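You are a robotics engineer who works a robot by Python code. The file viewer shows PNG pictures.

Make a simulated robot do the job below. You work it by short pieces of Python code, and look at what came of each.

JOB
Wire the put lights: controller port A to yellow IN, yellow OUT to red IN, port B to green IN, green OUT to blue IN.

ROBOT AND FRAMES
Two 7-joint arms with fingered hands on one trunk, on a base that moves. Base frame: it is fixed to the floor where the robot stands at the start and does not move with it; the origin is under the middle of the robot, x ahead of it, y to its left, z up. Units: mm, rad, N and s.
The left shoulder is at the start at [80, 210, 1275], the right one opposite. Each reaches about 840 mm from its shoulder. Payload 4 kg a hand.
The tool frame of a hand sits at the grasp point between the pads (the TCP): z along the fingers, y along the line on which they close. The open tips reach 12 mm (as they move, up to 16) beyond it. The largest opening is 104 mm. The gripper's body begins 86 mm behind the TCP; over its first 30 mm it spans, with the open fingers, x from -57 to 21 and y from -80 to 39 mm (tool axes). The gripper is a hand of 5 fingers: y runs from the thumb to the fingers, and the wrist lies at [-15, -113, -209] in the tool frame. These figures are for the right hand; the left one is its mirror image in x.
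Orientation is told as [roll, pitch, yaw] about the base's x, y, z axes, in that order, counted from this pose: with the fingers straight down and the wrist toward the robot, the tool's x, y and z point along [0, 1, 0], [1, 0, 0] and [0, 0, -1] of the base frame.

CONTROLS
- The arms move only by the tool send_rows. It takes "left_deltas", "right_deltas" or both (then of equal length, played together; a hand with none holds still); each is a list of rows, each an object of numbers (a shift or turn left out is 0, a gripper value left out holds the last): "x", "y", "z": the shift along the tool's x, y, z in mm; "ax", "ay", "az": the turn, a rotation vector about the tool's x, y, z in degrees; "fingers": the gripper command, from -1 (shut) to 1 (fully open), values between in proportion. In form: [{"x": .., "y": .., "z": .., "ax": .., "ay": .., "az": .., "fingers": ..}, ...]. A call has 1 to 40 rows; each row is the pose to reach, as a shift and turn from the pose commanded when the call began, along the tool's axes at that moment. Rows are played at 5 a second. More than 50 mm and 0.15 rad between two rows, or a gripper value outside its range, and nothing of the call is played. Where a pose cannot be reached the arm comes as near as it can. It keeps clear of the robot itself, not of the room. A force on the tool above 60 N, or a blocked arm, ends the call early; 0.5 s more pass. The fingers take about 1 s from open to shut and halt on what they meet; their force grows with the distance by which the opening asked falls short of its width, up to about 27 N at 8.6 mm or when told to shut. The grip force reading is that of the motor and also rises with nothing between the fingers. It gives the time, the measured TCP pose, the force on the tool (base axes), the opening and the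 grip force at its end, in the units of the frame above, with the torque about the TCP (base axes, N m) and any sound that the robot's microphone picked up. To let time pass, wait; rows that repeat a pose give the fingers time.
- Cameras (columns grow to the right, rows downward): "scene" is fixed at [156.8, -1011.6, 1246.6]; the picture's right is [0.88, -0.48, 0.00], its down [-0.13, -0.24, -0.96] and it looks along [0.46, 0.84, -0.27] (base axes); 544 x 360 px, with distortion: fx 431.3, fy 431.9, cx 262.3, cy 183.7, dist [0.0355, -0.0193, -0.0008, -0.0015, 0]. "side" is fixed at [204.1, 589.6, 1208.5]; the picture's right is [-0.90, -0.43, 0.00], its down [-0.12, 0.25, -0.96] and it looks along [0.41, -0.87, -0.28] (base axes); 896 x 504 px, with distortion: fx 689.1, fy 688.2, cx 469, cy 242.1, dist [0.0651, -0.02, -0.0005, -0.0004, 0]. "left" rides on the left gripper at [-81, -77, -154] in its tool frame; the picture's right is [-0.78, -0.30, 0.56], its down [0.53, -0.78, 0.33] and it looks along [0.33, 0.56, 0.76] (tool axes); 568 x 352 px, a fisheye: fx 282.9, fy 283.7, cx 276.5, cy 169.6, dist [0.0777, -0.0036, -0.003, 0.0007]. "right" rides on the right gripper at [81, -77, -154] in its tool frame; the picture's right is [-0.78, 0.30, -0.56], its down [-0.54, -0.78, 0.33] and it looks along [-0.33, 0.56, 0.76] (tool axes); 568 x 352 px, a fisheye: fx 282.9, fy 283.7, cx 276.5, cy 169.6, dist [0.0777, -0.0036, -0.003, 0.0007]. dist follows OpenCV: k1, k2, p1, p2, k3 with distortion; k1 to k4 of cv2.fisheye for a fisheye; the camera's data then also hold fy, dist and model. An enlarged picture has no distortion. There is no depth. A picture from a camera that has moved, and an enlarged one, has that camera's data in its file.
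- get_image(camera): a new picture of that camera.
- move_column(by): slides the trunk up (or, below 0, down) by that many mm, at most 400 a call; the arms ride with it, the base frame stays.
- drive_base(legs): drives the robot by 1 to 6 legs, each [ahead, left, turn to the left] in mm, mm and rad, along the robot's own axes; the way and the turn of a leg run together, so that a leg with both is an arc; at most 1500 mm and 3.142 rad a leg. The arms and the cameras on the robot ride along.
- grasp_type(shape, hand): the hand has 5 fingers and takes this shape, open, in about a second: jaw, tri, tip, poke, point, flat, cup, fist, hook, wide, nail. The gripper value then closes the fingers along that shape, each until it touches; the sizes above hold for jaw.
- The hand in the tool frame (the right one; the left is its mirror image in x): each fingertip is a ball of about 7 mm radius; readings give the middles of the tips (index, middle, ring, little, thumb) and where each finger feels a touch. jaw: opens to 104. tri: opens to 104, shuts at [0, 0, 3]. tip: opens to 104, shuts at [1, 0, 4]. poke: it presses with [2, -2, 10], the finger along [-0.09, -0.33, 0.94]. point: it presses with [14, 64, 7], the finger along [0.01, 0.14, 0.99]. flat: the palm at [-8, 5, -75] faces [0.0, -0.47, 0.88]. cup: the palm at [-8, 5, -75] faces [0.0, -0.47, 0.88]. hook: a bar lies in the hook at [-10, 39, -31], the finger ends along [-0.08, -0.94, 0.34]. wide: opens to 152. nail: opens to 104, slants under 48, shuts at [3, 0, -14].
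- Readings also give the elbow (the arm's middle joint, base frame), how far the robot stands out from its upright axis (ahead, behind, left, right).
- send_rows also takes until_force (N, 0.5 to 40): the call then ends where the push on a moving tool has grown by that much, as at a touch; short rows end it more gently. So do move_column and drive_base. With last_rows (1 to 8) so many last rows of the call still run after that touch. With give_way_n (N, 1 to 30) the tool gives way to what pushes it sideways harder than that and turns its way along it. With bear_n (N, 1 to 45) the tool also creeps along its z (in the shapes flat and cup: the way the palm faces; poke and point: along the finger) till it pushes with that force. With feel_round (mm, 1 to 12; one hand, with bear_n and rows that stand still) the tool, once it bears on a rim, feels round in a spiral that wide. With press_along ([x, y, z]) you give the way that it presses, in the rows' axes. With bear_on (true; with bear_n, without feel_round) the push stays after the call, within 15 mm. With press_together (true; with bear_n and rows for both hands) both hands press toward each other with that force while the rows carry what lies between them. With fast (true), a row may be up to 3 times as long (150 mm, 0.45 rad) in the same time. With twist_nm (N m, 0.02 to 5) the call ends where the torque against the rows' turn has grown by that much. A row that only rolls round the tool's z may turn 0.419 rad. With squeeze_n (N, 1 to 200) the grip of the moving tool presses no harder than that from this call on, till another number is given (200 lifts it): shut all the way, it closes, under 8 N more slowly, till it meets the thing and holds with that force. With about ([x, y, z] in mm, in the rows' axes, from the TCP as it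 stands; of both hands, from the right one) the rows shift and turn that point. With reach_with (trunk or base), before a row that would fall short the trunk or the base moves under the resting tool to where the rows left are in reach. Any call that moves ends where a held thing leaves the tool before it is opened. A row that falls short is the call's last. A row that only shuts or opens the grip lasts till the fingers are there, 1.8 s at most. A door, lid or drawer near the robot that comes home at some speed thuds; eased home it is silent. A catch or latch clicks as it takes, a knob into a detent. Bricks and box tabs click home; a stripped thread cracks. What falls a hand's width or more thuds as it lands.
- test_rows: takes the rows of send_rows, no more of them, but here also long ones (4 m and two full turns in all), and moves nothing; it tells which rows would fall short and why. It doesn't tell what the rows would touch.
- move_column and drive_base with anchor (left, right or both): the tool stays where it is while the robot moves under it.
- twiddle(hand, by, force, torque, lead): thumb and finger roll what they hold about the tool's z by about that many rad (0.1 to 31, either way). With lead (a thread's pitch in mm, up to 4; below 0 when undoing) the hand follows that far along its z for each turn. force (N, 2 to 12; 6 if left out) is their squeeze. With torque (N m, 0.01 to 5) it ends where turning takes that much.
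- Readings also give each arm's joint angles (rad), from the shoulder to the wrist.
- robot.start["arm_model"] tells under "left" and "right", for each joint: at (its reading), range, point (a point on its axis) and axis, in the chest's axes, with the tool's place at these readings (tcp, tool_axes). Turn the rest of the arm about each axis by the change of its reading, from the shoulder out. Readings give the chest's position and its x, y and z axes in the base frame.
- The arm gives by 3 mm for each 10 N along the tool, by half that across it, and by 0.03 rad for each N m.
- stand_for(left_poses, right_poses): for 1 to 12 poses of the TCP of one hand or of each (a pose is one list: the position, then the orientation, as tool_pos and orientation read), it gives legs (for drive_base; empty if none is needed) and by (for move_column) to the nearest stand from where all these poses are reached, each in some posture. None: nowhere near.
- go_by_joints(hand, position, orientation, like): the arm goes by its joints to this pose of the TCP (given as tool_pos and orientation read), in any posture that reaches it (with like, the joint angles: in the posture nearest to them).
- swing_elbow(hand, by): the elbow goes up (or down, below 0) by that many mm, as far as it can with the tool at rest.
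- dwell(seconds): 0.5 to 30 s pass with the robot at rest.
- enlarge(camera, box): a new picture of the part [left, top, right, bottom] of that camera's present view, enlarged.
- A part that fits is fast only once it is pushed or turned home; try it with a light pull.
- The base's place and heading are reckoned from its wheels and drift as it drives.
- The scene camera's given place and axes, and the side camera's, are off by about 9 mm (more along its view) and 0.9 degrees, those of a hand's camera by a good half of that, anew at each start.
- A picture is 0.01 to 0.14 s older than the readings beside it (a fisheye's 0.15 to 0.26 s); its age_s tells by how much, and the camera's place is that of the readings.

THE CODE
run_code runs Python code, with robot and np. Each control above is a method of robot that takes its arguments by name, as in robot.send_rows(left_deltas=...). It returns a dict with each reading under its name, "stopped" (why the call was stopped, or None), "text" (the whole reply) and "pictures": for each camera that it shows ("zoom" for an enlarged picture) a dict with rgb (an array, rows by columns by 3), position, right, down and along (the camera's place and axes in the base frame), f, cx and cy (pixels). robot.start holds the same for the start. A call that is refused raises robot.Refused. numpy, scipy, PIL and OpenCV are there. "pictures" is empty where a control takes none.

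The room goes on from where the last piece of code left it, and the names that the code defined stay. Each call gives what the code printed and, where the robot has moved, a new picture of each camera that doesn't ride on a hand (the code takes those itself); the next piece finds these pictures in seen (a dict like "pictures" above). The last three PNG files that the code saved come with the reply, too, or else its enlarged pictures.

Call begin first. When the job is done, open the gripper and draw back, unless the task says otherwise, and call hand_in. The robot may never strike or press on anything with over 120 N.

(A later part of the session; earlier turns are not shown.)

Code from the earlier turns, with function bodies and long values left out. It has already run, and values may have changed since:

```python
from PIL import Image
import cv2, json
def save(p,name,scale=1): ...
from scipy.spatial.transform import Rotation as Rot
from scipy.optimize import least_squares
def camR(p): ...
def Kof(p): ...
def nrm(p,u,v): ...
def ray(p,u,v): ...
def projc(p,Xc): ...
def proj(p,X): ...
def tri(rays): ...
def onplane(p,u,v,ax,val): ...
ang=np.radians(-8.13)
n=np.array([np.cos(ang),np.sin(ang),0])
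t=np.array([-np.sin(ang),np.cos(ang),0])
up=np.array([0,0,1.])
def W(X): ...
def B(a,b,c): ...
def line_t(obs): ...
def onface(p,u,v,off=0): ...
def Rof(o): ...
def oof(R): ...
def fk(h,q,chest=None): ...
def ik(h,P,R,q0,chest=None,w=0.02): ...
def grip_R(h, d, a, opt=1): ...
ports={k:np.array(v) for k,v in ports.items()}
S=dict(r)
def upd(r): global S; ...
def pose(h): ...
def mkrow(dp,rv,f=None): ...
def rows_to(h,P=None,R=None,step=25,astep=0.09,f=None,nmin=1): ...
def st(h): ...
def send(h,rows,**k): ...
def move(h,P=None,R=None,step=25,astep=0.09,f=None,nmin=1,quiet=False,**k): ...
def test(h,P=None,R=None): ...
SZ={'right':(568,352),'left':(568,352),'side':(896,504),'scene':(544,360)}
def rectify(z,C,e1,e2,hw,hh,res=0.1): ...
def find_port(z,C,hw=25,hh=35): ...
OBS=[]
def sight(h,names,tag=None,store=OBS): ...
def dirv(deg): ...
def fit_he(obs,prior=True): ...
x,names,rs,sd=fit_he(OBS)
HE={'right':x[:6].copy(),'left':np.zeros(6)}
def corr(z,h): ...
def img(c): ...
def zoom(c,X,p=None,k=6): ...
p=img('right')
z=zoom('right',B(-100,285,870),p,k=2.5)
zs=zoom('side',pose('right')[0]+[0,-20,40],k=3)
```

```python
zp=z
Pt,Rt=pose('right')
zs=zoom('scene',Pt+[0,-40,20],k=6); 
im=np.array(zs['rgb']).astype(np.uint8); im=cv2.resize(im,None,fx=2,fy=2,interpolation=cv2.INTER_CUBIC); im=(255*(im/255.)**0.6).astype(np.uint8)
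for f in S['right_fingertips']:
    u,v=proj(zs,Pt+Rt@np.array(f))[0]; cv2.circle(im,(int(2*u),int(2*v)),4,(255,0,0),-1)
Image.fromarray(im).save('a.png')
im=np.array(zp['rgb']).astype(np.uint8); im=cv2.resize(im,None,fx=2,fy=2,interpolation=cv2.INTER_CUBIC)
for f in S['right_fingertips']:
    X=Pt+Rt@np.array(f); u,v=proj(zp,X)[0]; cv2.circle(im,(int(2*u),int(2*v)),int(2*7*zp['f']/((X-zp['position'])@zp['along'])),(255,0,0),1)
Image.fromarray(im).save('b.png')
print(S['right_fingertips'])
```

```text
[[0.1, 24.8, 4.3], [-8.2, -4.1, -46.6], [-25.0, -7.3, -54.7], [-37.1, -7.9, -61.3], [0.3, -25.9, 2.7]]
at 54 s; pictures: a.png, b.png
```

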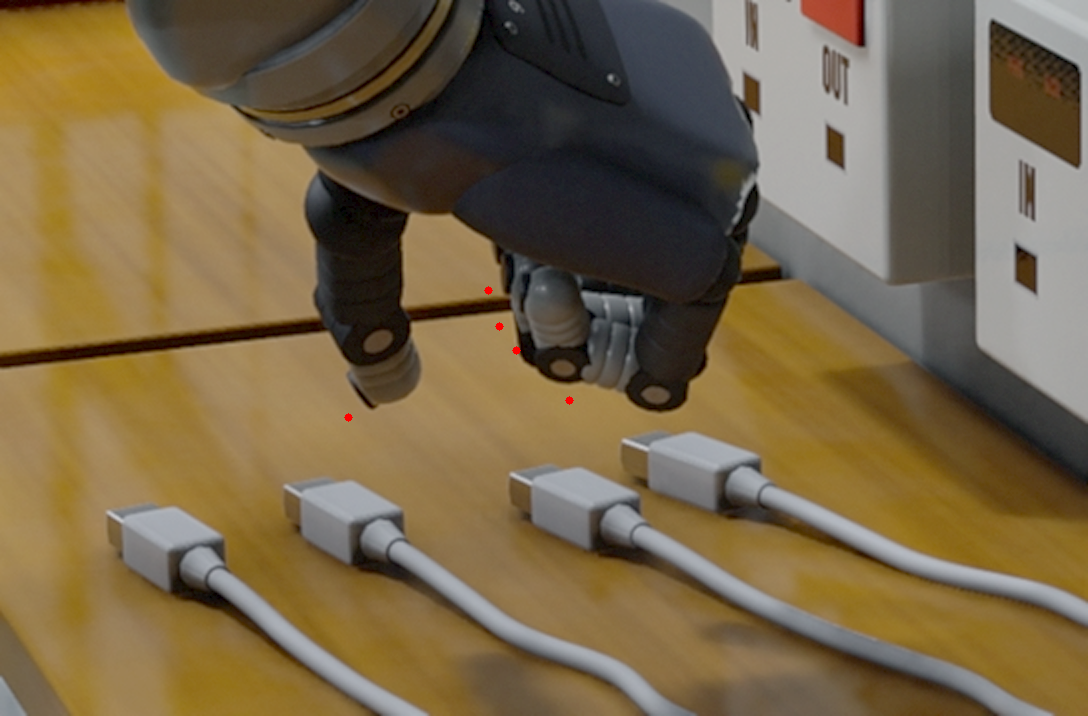

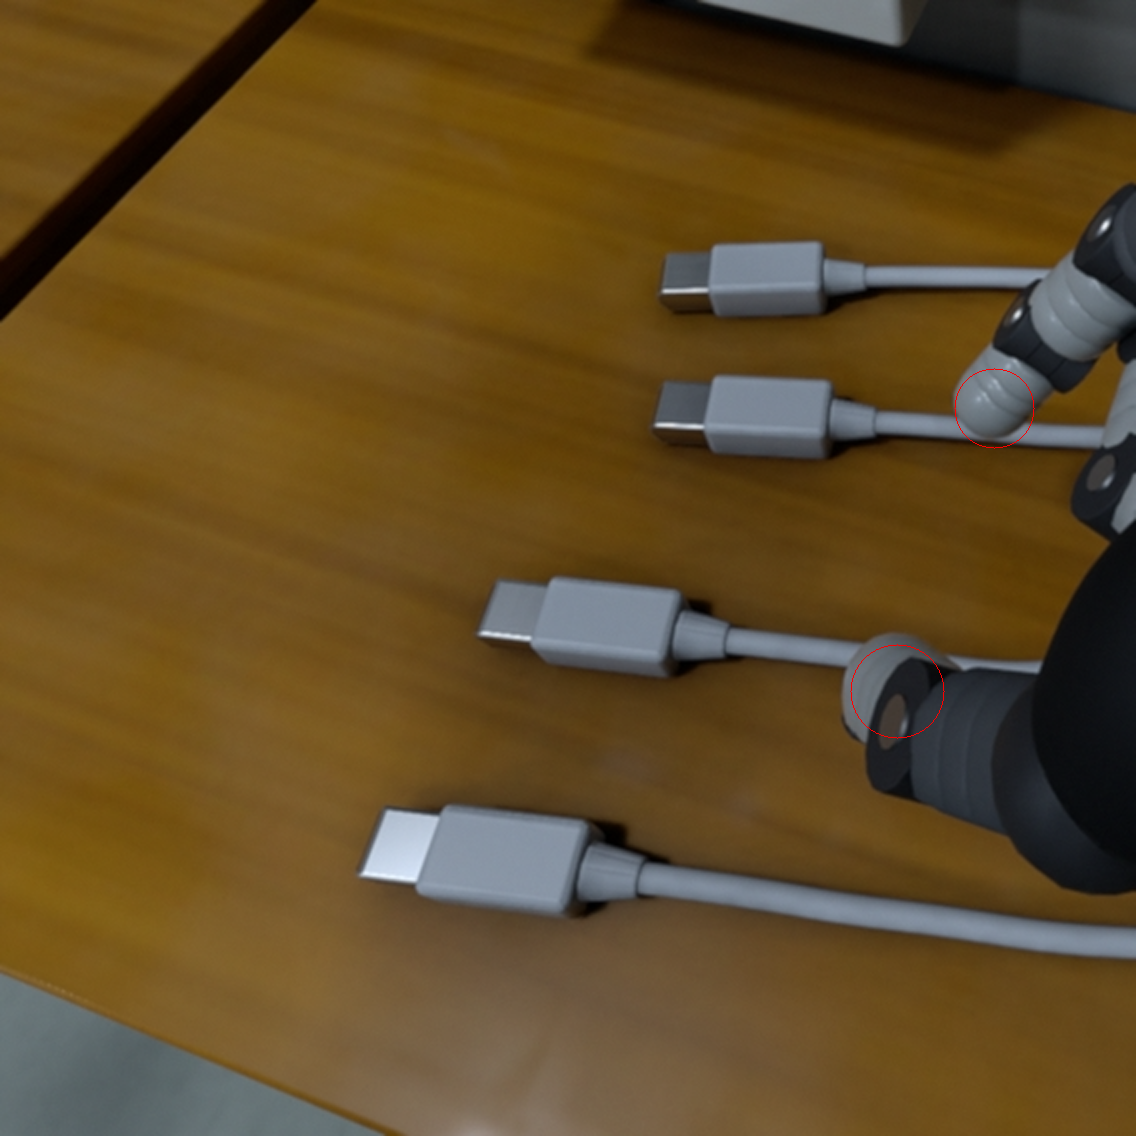

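```python
def fine(h,P,R=None,tol=0.7,it=3,f=None):
    for i in range(it):
        p,Rc=pose(h)
        if np.linalg.norm(p-P)<tol and (R is None or Rot.from_matrix(Rc.T@R).magnitude()<0.008): break
        move(h,P,R,step=12,f=f,quiet=True)
    return np.linalg.norm(pose(h)[0]-P)
move('right',B(-110,380,925),grip_R('right',t,35),f=-0.45)
move('right',B(-110,380,892),grip_R('right',t,35),step=12); st('right')
move('right',B(-110,380,860),None,step=1.5,until_force=2); st('right')
print(S['text'])
Pt,Rt=pose('right'); print([Pt+Rt@np.array(f) for f in S['right_fingertips']])
```

```text
move right err 6.5 0.005 stop None
  move right err 1.3 0.007 stop None
right W [-110.21  379.02  891.2 ] P [633.9 139.4 891.2] F [-0.5, -0.1, -0.1] gap 28.6 gf 0.2 q [ 0.55  0.45 -0.78  1.37  0.61 -0.88  0.47] stop None
  move right err 11.9 0.000 stop stopped in row 15 (right hand): the force on the tool changed by as much as was asked; the commanded pose now lies on the row's line, as far along as the tool got
right W [-110.08  378.84  871.8 ] P [634.  139.2 871.8] F [0.2, -0.5, -0.6] gap 28.8 gf 0.1 q [ 0.55  0.43 -0.78  1.33  0.62 -0.83  0.44] stop stopped in row 15 (right hand): the force on the tool changed by as much as was asked; the commanded pose now lies on the row's line, as far along as the tool got
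t: 60.8
left_tool_pos: [393.1, 528.2, 701.6]
left_orientation: [0.003, -0.001, 0.194]
left_ft_force: [0.2, 0.1, -0.4]
left_ft_torque: [-0.01, 0.0, -0.04]
left_finger_gap: 34.9
left_finger_force: 0.1
left_shape: tip
left_fingertips: [[-0.5, 24.8, 4.4], [9.2, -3.8, -47.5], [25.1, -6.4, -55.2], [35.9, -8.4, -60.5], [0.3, -25.6, 2.7]]
left_joint angles: [0.36, -0.332, 0.054, 1.538, 0.257, -0.585, -0.38]
left_elbow: [16.4, 401.8, 1000.5]
right_tool_pos: [634.0, 139.2, 871.8]
right_orientation: [0.614, 0.002, -0.136]
right_ft_force: [0.2, -0.5, -0.6]
right_ft_torque: [0.0, 0.01, 0.01]
right_finger_gap: 28.8
right_finger_force: 0.1
right_shape: tip
right_fingertips: [[-0.1, 20.8, 4.1], [-8.2, -4.1, -46.6], [-25.0, -7.3, -54.7], [-35.6, -8.0, -62.5], [0.3, -22.4, 2.9]]
right_touch: [-, -, -, -, [-6.0, -23.3, 10.6]]
right_joint angles: [0.546, 0.428, -0.782, 1.328, 0.616, -0.827, 0.44]
right_elbow: [211.3, -43.6, 996.9]
right joints allow a turn about the tool's z of: [2.269, -1.745]
trunk travel left (down, up): [-651.0, 189.0]
robot x, y, heading: [46.9, 237.6, -0.003]
stands out: [636.0, 270.0, 358.0, 342.0]
chest position: [45.7, 237.1, 1275.4]
chest axes: [[1.0, -0.0017, -0.0016], [0.0017, 1.0, 0.0], [0.0016, 0.0, 1.0]]
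stopped in row 15 (right hand): the force on the tool changed by as much as was asked; the commanded pose now lies on the row's line, as far along as the tool got
[array([654.91, 138.64, 868.35]), array([625.46, 106.51, 905.17]), array([619.78,  88.71, 902.12]), array([617.31,  75.77, 902.39]), array([612.06, 144.14, 869.65])]
at 61 s; pictures: scene, side
```

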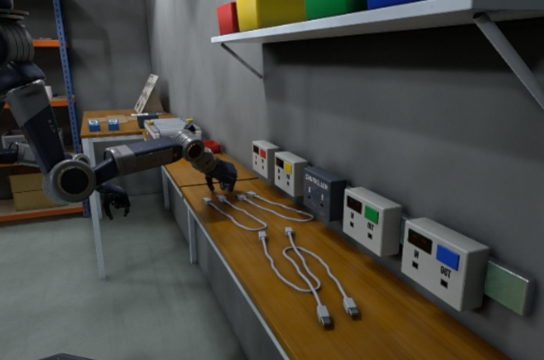

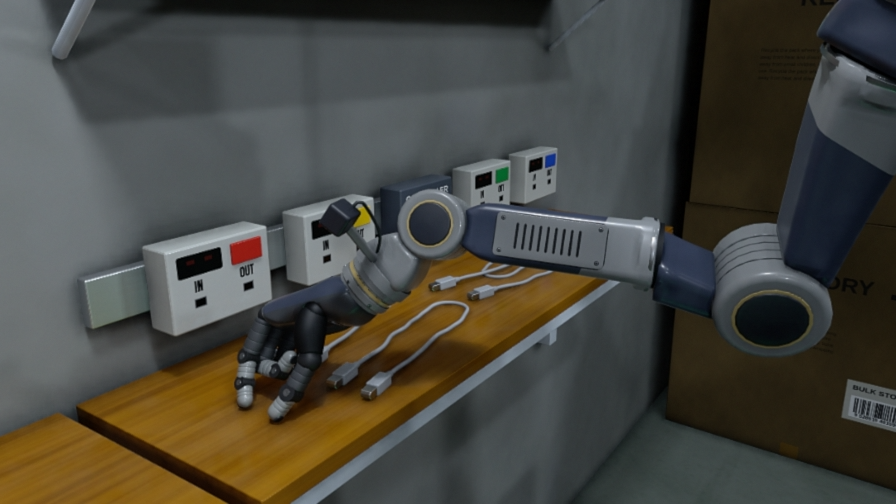

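```python
ZB=859.8
move('right',B(-110,379,920),None,step=12)
move('right',B(-120,240,925),grip_R('right',t,35))
zq=zoom('right',B(-100,290,870),k=2.5)
def topview(z,C,hw,hh,res=0.2,grid=10,gam=0.8):
    # picture right = -t, picture up = +n
    im=rectify(z,B(*C),-t,-n,hw,hh,res); im=(255*(im/255.)**gam).astype(np.uint8)
    for tt in np.arange(np.ceil((C[1]-hw)/grid)*grid,C[1]+hw,grid):
        u=int((C[1]+hw-tt)/res); cv2.line(im,(u,0),(u,8),(255,255,0),1)
        if tt%(2*grid)==0: cv2.putText(im,'%d'%tt,(u-14,22),0,0.45,(255,255,0),1)
    for nn in np.arange(np.ceil((C[0]-hh)/grid)*grid,C[0]+hh,grid):
        v=int((C[0]+hh-nn)/res); cv2.line(im,(0,v),(8,v),(255,255,0),1)
        if nn%(2*grid)==0: cv2.putText(im,'%d'%nn,(10,v+4),0,0.45,(255,255,0),1)
    return im
a=topview(zp,(-100,285,873),50,95); b=topview(zq,(-100,285,873),50,95)
Image.fromarray(np.hstack([a,b])).save('a.png')
z=zoom('right',B(-127,287,868),k=6); save(z,'b.png',2); zq6=z
zs6=zoom('side',B(-127,287,873),k=12); save(zs6,'c.png')
```

```text
move right err 0.9 0.000 stop None
  move right err 1.5 0.004 stop None
at 64 s; pictures: scene, side, a.png, b.png, c.png
```

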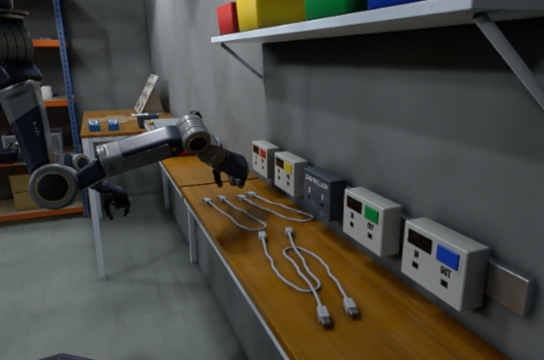

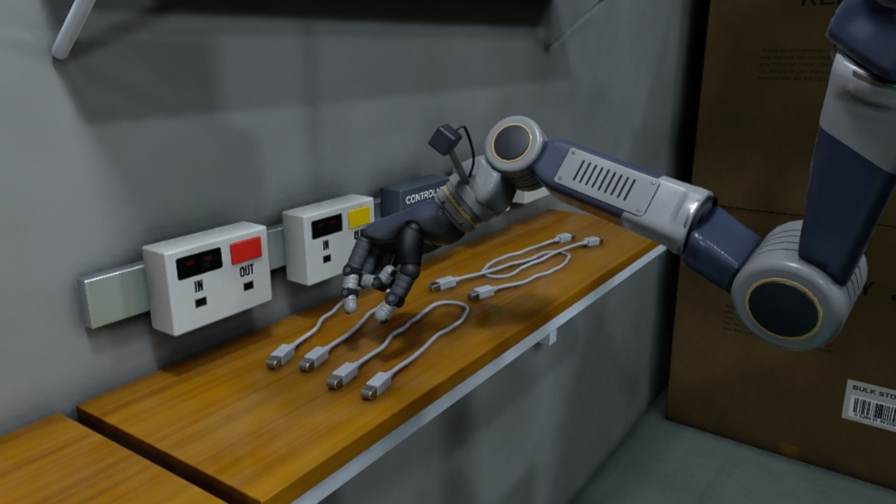

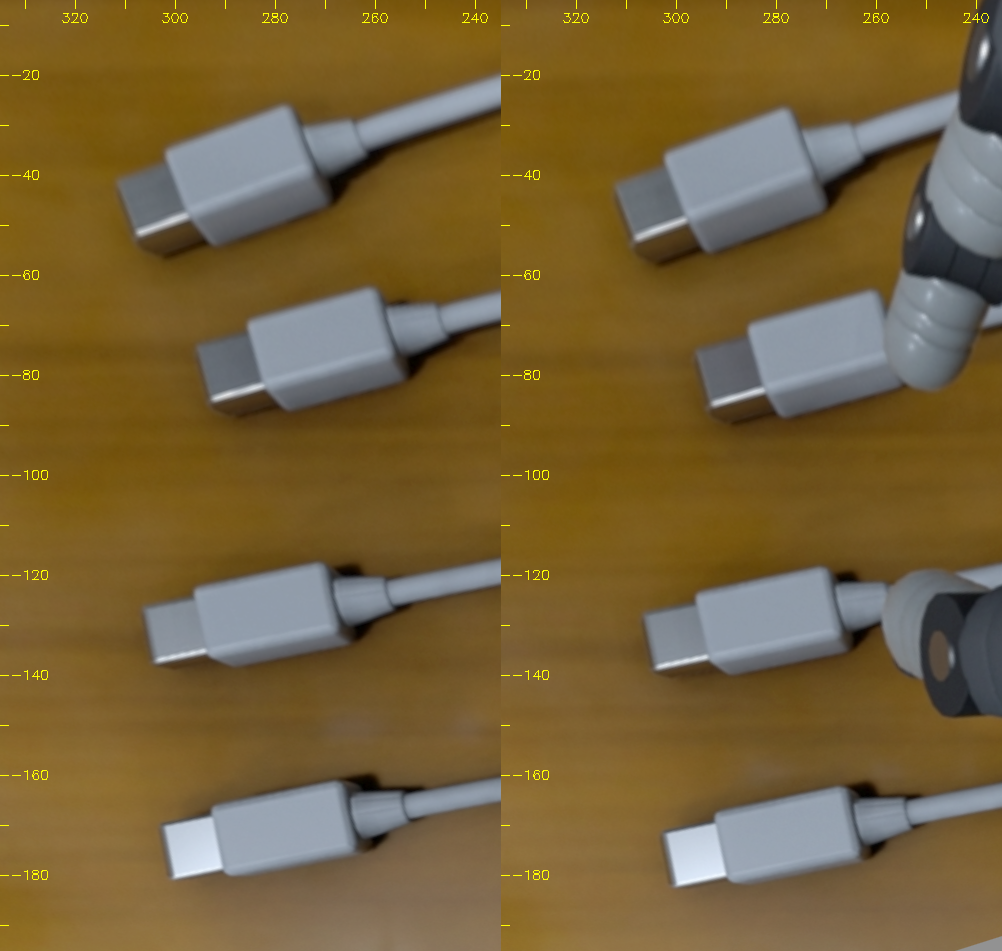

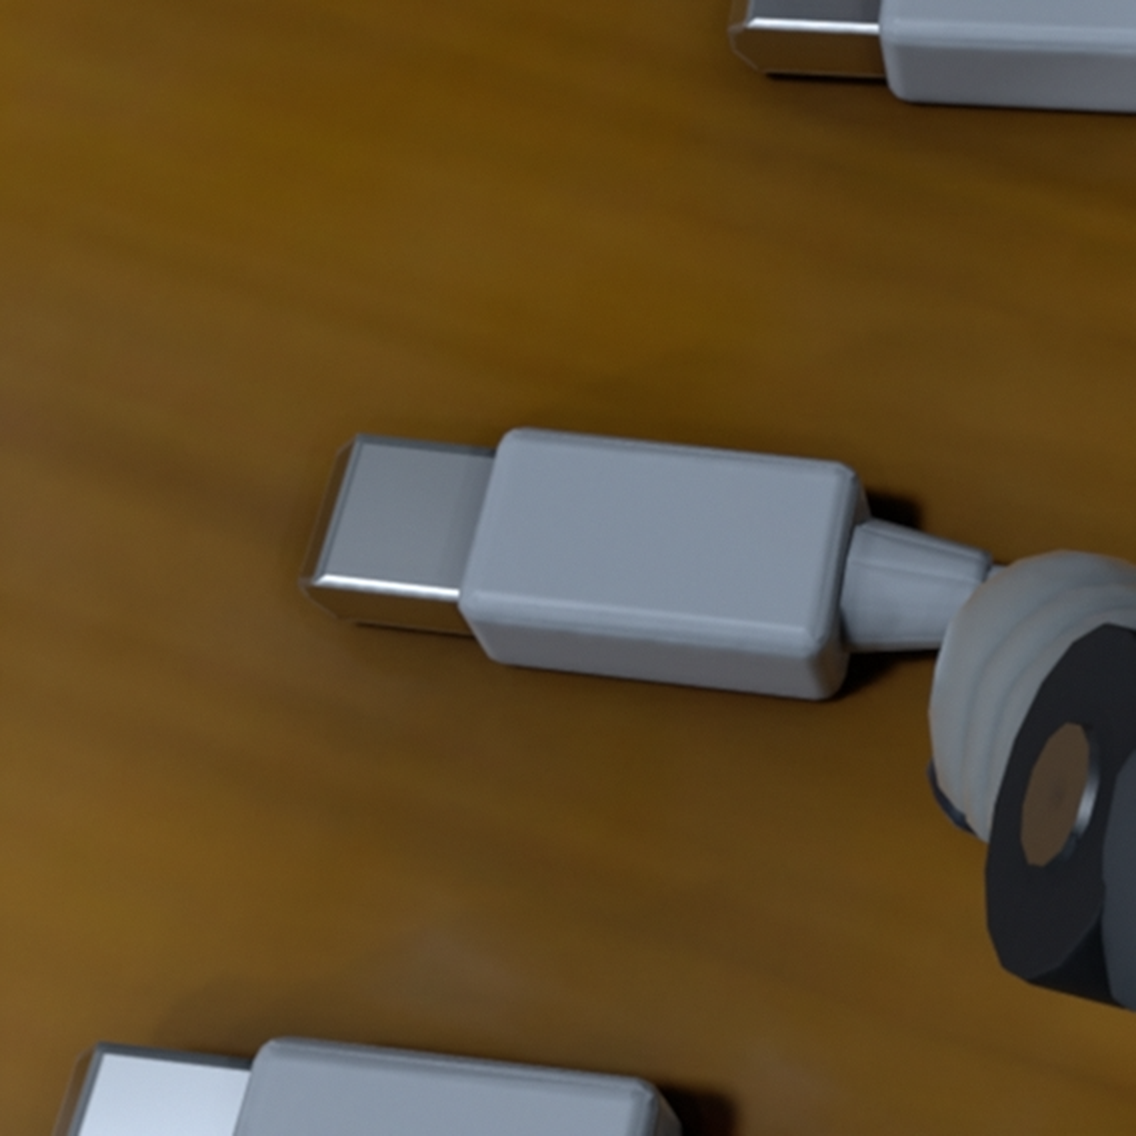

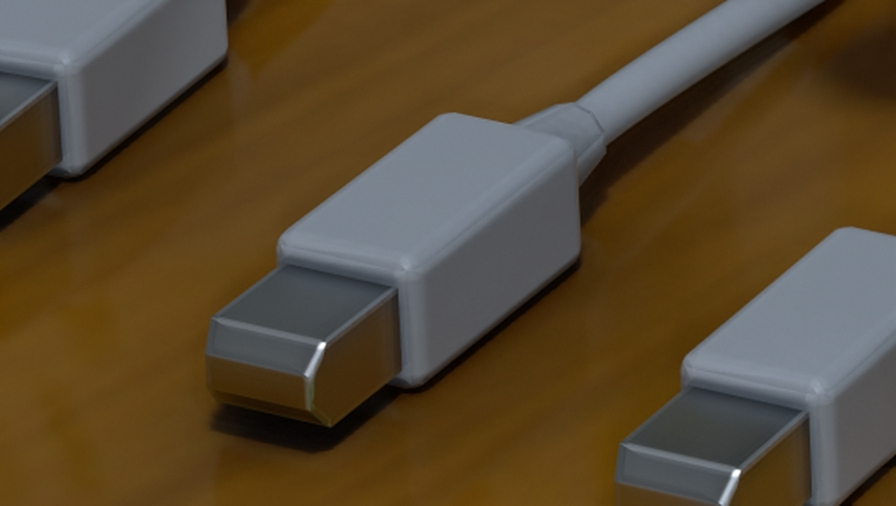

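```python
def plug_edges(L=26,Wb=14,H=12,Ln=13,Wn=11.7,Hn=8,c=2.2):
    E=[]; a=L/2;b=Wb/2;h=H/2; w=Wn/2;g=Hn/2;e=a+Ln
    for sy in(-1,1):
        for sz in(-1,1):
            E.append(((-a,sy*b,sz*h),(a,sy*b,sz*h),[(0,sy,0),(0,0,sz)]))
            E.append(((a,sy*w,sz*g),(e-c,sy*w,sz*g),[(0,sy,0),(0,0,sz)]))
            E.append(((e-c,sy*w,sz*g),(e,sy*w,sz*(g-c)),[(0,sy,0),(.7,0,.7*sz)]))
        E.append(((e,sy*w,-(g-c)),(e,sy*w,g-c),[(0,sy,0),(1,0,0)]))
        E.append(((a,sy*w,-g),(a,sy*w,g),[(0,sy,0),(0,sy,0)]))
        for sx in(-1,1): E.append(((sx*a,sy*b,-h),(sx*a,sy*b,h),[(0,sy,0),(sx,0,0)]))
    for sz in(-1,1):
        for sx in(-1,1): E.append(((sx*a,-b,sz*h),(sx*a,b,sz*h),[(0,0,sz),(sx,0,0)]))
        E.append(((e-c,-w,sz*g),(e-c,w,sz*g),[(0,0,sz),(.7,0,.7*sz)]))
        E.append(((e,-w,sz*(g-c)),(e,w,sz*(g-c)),[(1,0,0),(.7,0,.7*sz)]))
        E.append(((a,-w,sz*g),(a,w,sz*g),[(0,0,sz),(0,0,sz)]))
    return E
PE=plug_edges()
def draw(z,poses=(),scale=1,gam=0.8,pts=(),crop=None):
    im=np.array(z['rgb']).astype(np.uint8); im=cv2.resize(im,None,fx=scale,fy=scale,interpolation=cv2.INTER_CUBIC); im=(255*(im/255.)**gam).astype(np.uint8)
    f=lambda q:tuple(int(round(v*16)) for v in (q+.5)*scale-.5)
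    for C,R in poses:
        for a,b,ns in PE:
            A=C+R@np.array(a);Bq=C+R@np.array(b); v=z['position']-A
            if max((R@np.array(m))@v for m in ns)<=0: continue
            q=proj(z,np.array([A,Bq])); cv2.line(im,f(q[0]),f(q[1]),(255,0,0),1,cv2.LINE_AA,4)
    for X in pts: cv2.circle(im,f(proj(z,X)[0]),48,(0,255,0),1,cv2.LINE_AA,4)
    return im
def Rz_(d): return Rot.from_euler('z',np.radians(d)+ang).as_matrix()
def res(x):
    C=np.r_[x[0],x[1],ZB+6]; R=Rz_(x[2]); Ln,Wn,Hn,c=x[3:7]; C2=C+np.r_[x[7:9]@np.array([zs6['right'],zs6['down']])]; R2=Rz_(x[9]); e=13+Ln;w=Wn/2;g=Hn/2
    o=[]
    for m,uv in [((e-c,-w,g),(213,318)),((e-c,w,g),(326,341)),((e,-w,g-c),(207,355)),((e,w,g-c),(307,376)),((e,w,c-g),(307,410)),((e-c,w,-g),(331,427)),((13,-w,g),(288,265)),((13,w,g),(398,288)),((13,w,-g),(401,374))]:
        o+=list(proj(zs6,C2+R2@np.array(m))[0]-uv)
    for m,uv in [((e-c,-w,g),(357,434)),((e-c,w,g),(316,582))]:
        o+=list(proj(zq6,C+R@np.array(m))[0]*2+.5-uv)
    o+=[(x[2]-x[9])*2]
    return o
s=least_squares(res,np.r_[B(-127,281,0)[:2],101,13,11.7,8,2.2,0,0,101]); print(s.x,np.array(s.fun))
x=s.x; PE=plug_edges(Ln=x[3],Wn=x[4],Hn=x[5],c=x[6])
C=np.r_[x[:2],ZB+6]
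Image.fromarray(draw(zq6,[(C,Rz_(x[2]))],2)).save('a.png')
Image.fromarray(draw(zs6,[(C+x[7:9]@np.array([zs6['right'],zs6['down']]),Rz_(x[9]))],1)).save('b.png')
```

```text
[602.91  47.01 100.86  13.07  11.12   8.     2.41  -5.13  -5.46  99.49] [ 3.19 -1.63 -1.41  0.42 -5.78 -1.15  2.75  3.19  4.76  2.92 -1.42 -1.02  0.44 -1.08 -2.13  0.32 -0.43 -2.05  1.83  2.95 -1.75 -2.81  2.74]
at 64 s; pictures: a.png, b.png
```

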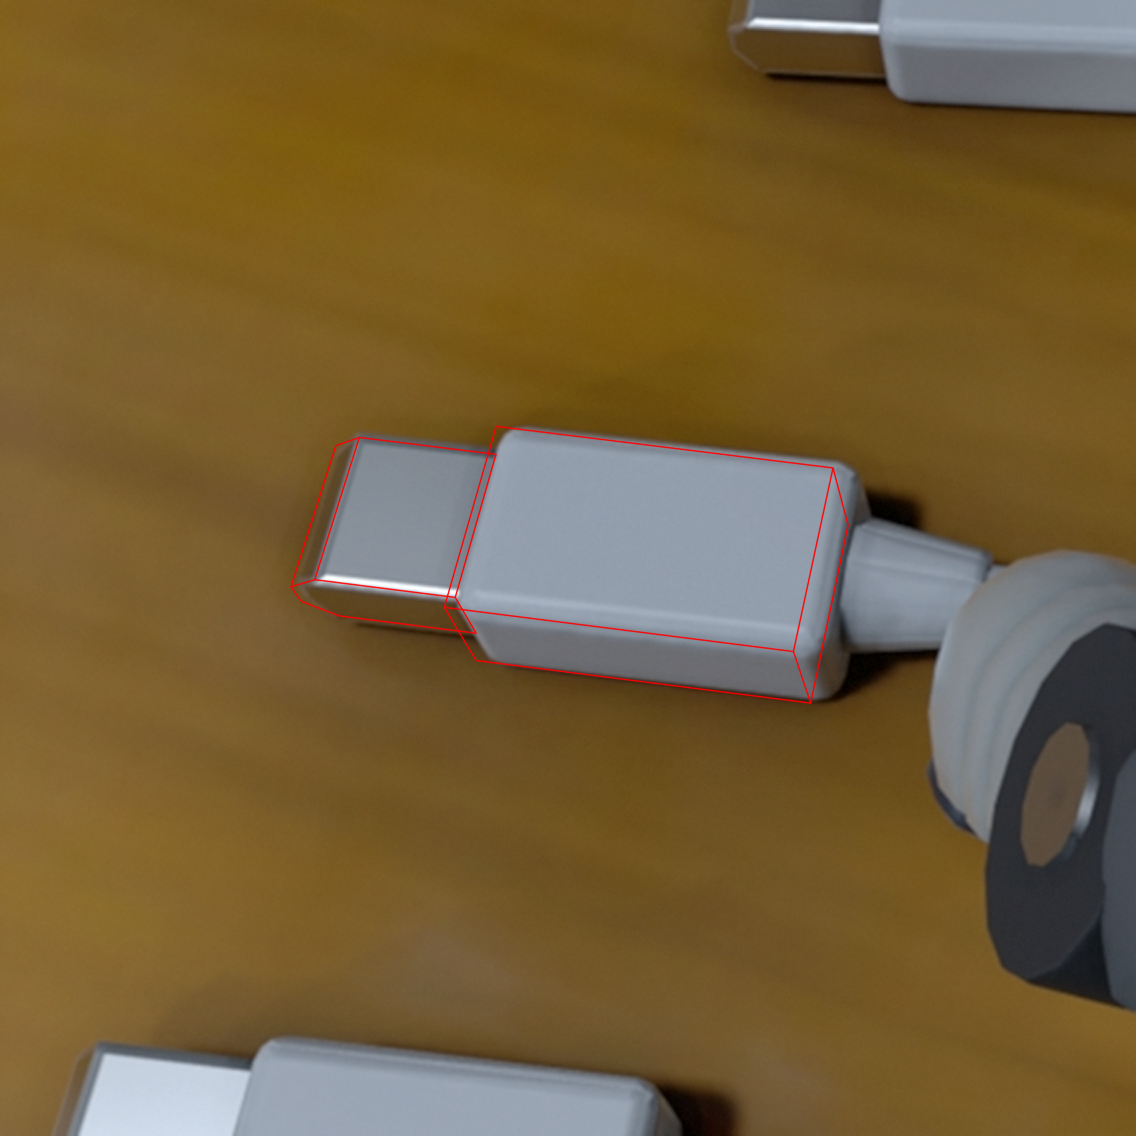

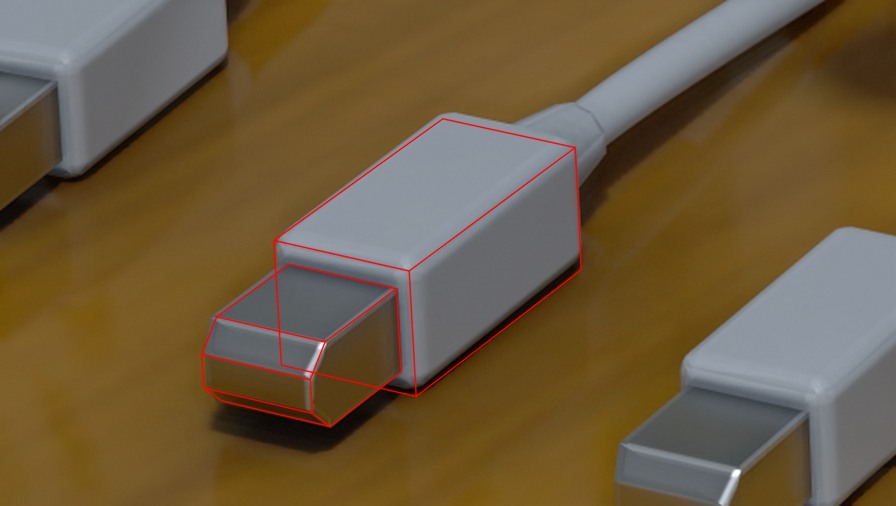

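```python
PE=plug_edges(L=27,Ln=13,Wn=11.4,c=2.1)
BODY=np.array([[sx*13.3,sy*6.8,sz*5.8] for sx in(-1,1) for sy in(-1,1) for sz in(-1,1)])
NOSE=np.array([[xx,sy*5.6,sz*4] for xx in(13,24.5) for sy in(-1,1) for sz in(-1,1)])
BOOT=np.array([[xx,r*np.cos(a),r*np.sin(a)] for xx,r in((-13,4.8),(-23.5,3.1)) for a in np.arange(8)*np.pi/4])
def hullmask(z,P,shape):
    m=np.zeros(shape,np.uint8); q=cv2.convexHull((proj(z,P)*16).astype(np.int32)); cv2.fillConvexPoly(m,q,255,cv2.LINE_AA,4); return m.astype(np.float32)/255
from scipy.optimize import minimize
def locate(z,nt,yaw,roll=0):
    rgb=np.asarray(z['rgb']).astype(np.float32)
    g=((rgb[...,2]>0.85*rgb[...,0])&(rgb.mean(2)>55)).astype(np.float32); g=cv2.GaussianBlur(g,(0,0),1)*2-1
    wood=cv2.GaussianBlur((rgb[...,2]<0.75*rgb[...,0]).astype(np.float32),(0,0),1)
    Rr=Rot.from_euler('x',np.radians(roll)).as_matrix(); zc=ZB+(6 if roll==0 else 7)
    def cost(x):
        C=B(x[0],x[1],zc); R=Rz_(x[2])@Rr
        m=np.maximum(hullmask(z,C+BODY@R.T,g.shape),hullmask(z,C+BOOT@R.T,g.shape)); mn=hullmask(z,C+NOSE@R.T,g.shape)
        big=np.maximum(m,mn); ring=cv2.dilate(big,np.ones((9,9),np.uint8))-big
        return -((m*g).sum()/m.sum()+0.15*((mn*(1-m))*g).sum()/mn.sum()+0.6*(ring*wood).sum()/ring.sum())
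    best=None
    for dt in(-6,0,6):
        x0=np.array([nt[0],nt[1],yaw],float)+np.r_[dt*np.cos(np.radians(yaw)),dt*np.sin(np.radians(yaw)),0]
        s=minimize(cost,x0,method='Nelder-Mead',options=dict(initial_simplex=x0+np.vstack([np.zeros(3),np.diag([4,4,6])]),xatol=0.05,fatol=1e-4))
        if best is None or s.fun<best.fun: best=s
    x=best.x; return x,-best.fun,(B(x[0],x[1],zc),Rz_(x[2])@Rr)
print(locate(zq6,(-127,281),100)[:2])
move('right',B(-130,-70,935),grip_R('right',t,35)); st('right')
p=img('right'); save(p,'a.png',2)
z=zoom('right',B(-90,0,870),p,k=3)
Image.fromarray(topview(z,(-100,0,872),70,80)).save('b.png')
```

```text
(array([-127.5 ,  282.68,  100.12]), np.float64(1.409528374671936))
  move right err 3.5 0.004 stop None
right W [-126.78  -71.35  934.4 ] P [ 553.8 -304.1  934.4] F [-0.4, -0.2, 0.0] gap 29.8 gf 0.0 q [ 1.11  0.97 -0.42  0.6   1.2  -1.4  -0.62] stop None
at 67 s; pictures: scene, side, a.png, b.png
```

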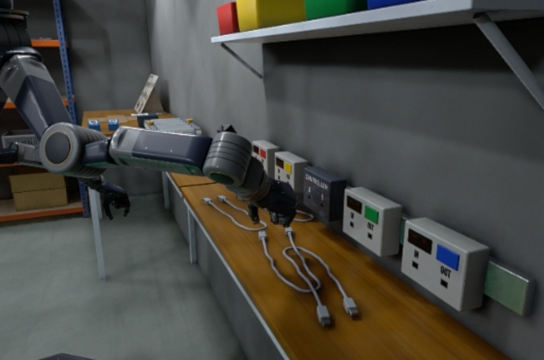

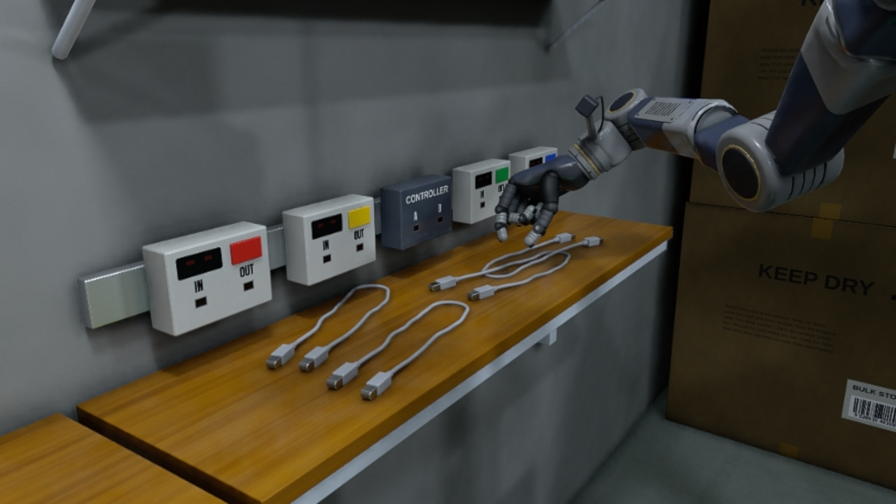

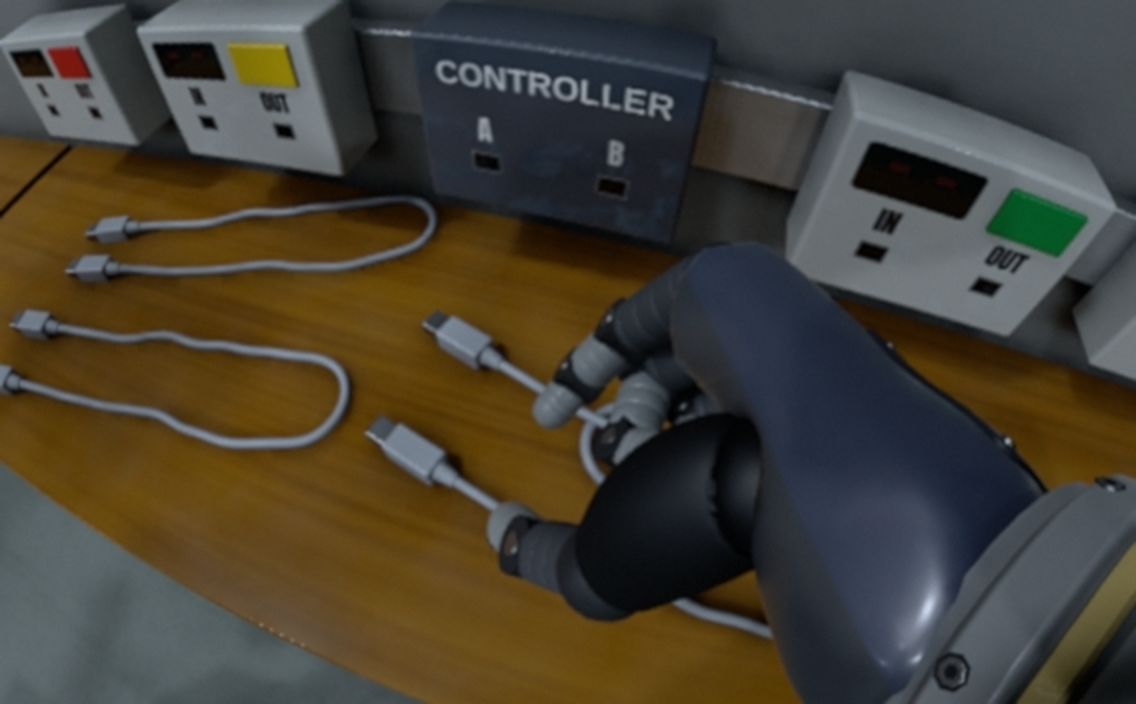

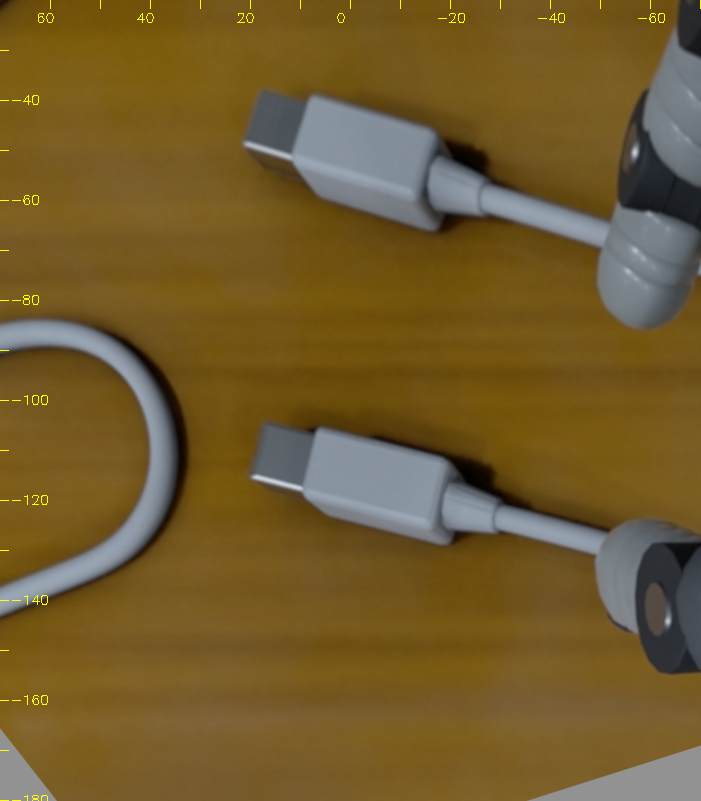

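```python
TILT=35
def hover(h,nt,yaw,hz=28,back=4,f=-0.45,tilt=None,roll=0,quiet=False):
    tilt=tilt or TILT
    d=dirv(yaw); R=grip_R(h,d,tilt); P=B(nt[0],nt[1],ZB+12+hz)-d*(back+12)
    p0,_=pose(h)
    if p0[2]>P[2]+10 and np.linalg.norm((p0-P)[:2])>25: move(h,np.r_[P[:2],max(P[2],min(p0[2],P[2]+30))],R,f=f,quiet=True)
    move(h,P,R,step=15,f=f,quiet=True); fine(h,P,R,tol=1.5,it=1)
    z=zoom(h,B(nt[0],nt[1],ZB+6),k=4); x,sc,ps=locate(z,nt,yaw,roll)
    Pt,Rt=pose(h)
    Image.fromarray(draw(z,[ps],1.5,pts=[Pt+Rt@np.array(S[h+'_fingertips'][i]) for i in(0,4)])).save('a.png')
    print('plug',x,'score %.2f'%sc); return x
def descend(h,x,back=4,tilt=None,lift=0.5,side=0):
    tilt=tilt or TILT
    d=dirv(x[2]); R=grip_R(h,d,tilt); P=B(x[0],x[1],ZB+12)-d*back
    ft=np.array(S[h+'_fingertips']); 
    P=P+R[:,1]*side
    move(h,P+up*20,R,step=10,quiet=True); fine(h,P+up*16,R,tol=0.8,it=2)
    r=move(h,np.r_[P[:2],ZB+7],None,step=1.5,until_force=2,quiet=True) if True else None
    print('down',W(pose(h)[0]),'target',W(P),'touch',S.get(h+'_touch'),'F',S[h+'_ft_force'])
    return P
x=hover('right',(-115,-5),76)
P=descend('right',x)
z=zoom('right',B(x[0],x[1],ZB+6),k=5); save(z,'b.png',1.5)
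zs=zoom('side',B(x[0],x[1],ZB+15),k=8); save(zs,'c.png')
```

```text
move right err 3.0 0.008 stop None
plug [-114.98   -5.94   75.42] score 1.44
  move right err 3.4 0.002 stop None
  move right err 5.6 0.000 stop stopped in row 14 (right hand): the force on the tool changed by as much as was asked; the commanded pose now lies on the row's line, as far along as the tool got
down [-117.56  -10.73  872.1 ] target [-115.99   -9.81  871.8 ] touch [None, None, None, None, [-5.1, -23.3, 11.0]] F [0.0, 1.3, 0.8]
at 75 s; pictures: scene, side, a.png, b.png, c.png
```

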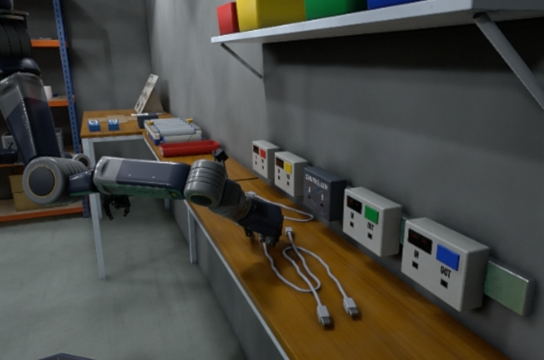

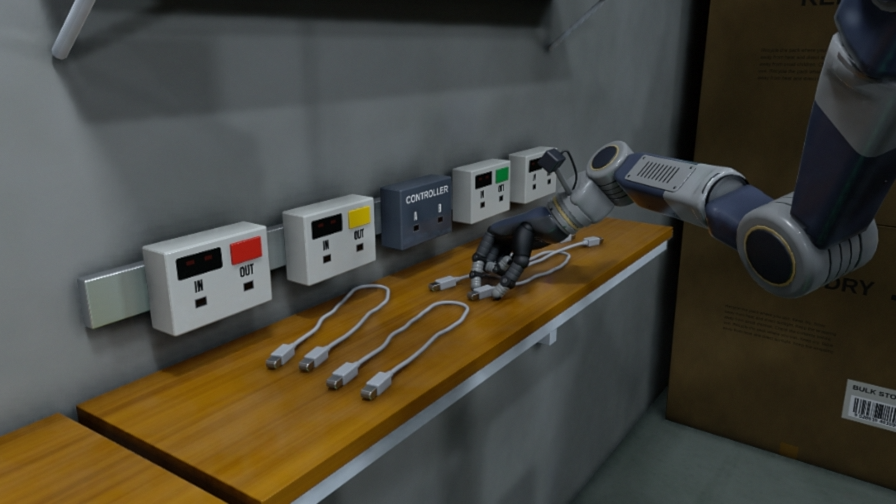

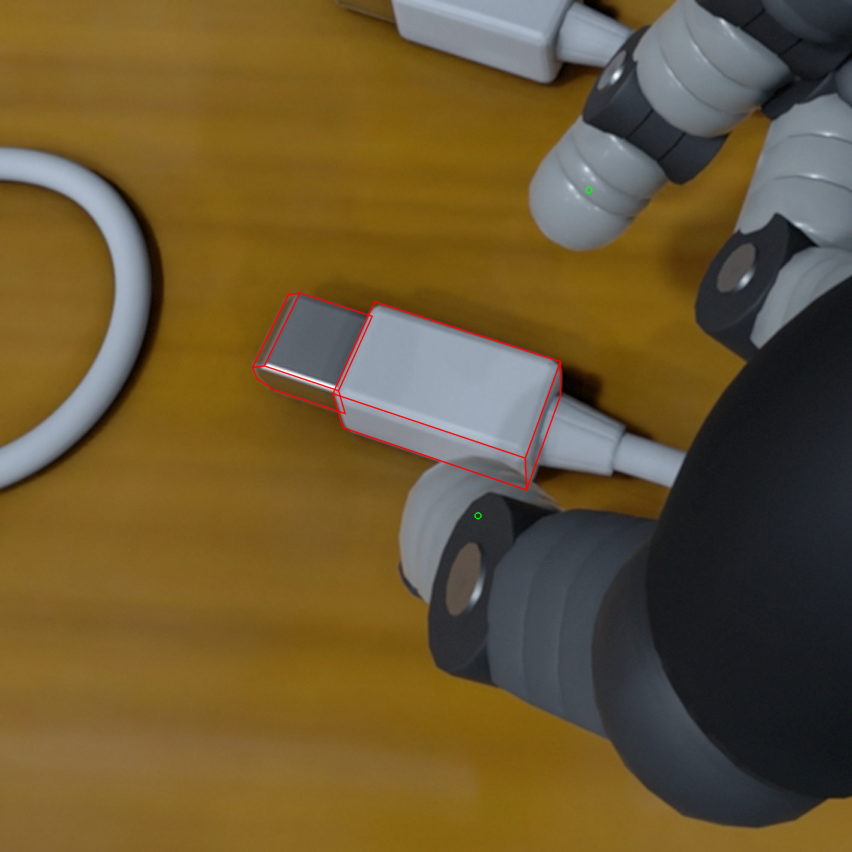

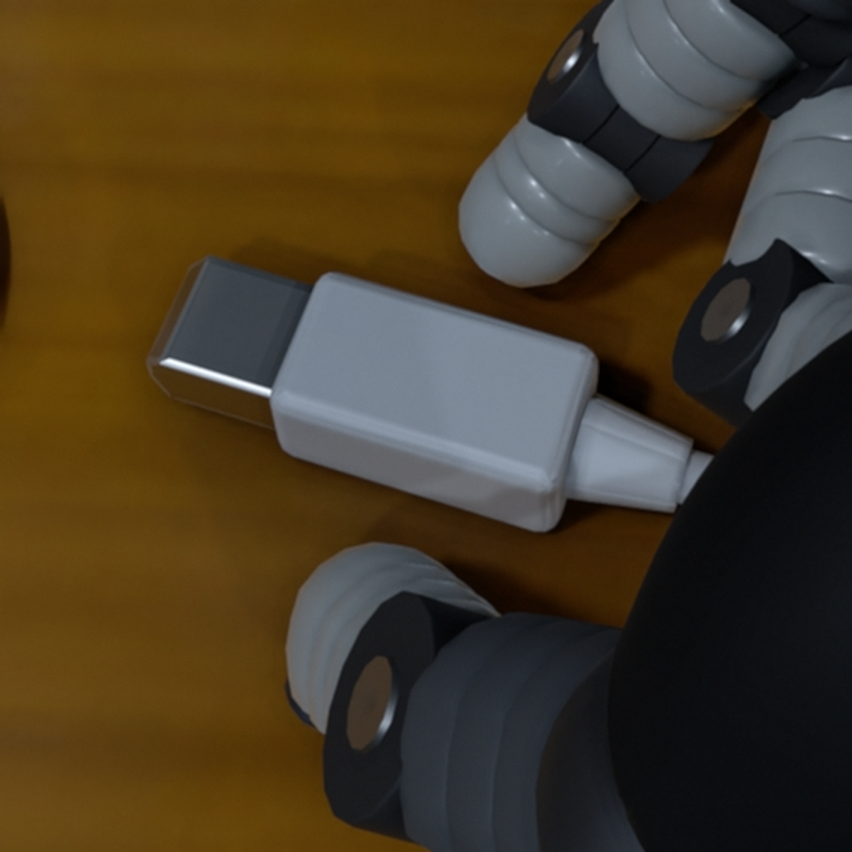

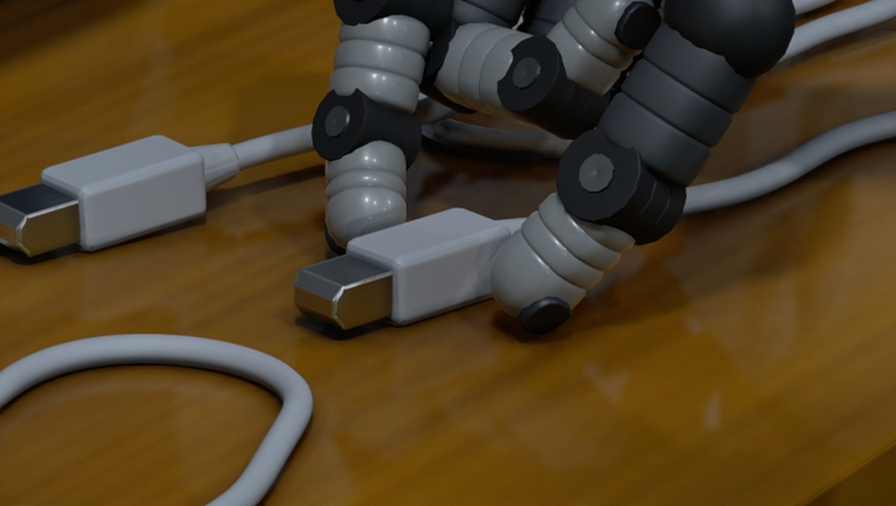

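```python
def shift(h,d,n_=1,**k):
    _,R=pose(h); return send(h,[mkrow(R.T@np.array(d,float)*(i+1)/n_,np.zeros(3)) for i in range(n_)],**k)
def grip(h,f,n_=1,**k): return send(h,[{'fingers':float(f)}]*n_,**k)
def tips(h): print('tips',S[h+'_fingertips'][0],S[h+'_fingertips'][4],'touch',S.get(h+'_touch'),'gap',S[h+'_finger_gap'],'gf',S[h+'_finger_force'],'F',S[h+'_ft_force'])
shift('right',pose('right')[1][:,1]*2+up*0.3)
grip('right',-1,2,squeeze_n=7); tips('right')
z=zoom('right',B(x[0],x[1],ZB+6),k=5); save(z,'a.png',1.5)
zs=zoom('side',B(x[0],x[1],ZB+15),k=8); save(zs,'b.png')
```

```text
tips [0.4, 12.0, 3.8] [0.7, -14.1, 2.8] touch [[0.8, 7.0, 3.3], None, None, None, [-0.8, -10.3, 6.2]] gap 11.1 gf 3.5 F [-0.6, 1.2, 0.9]
at 78 s; pictures: scene, side, a.png, b.png
```

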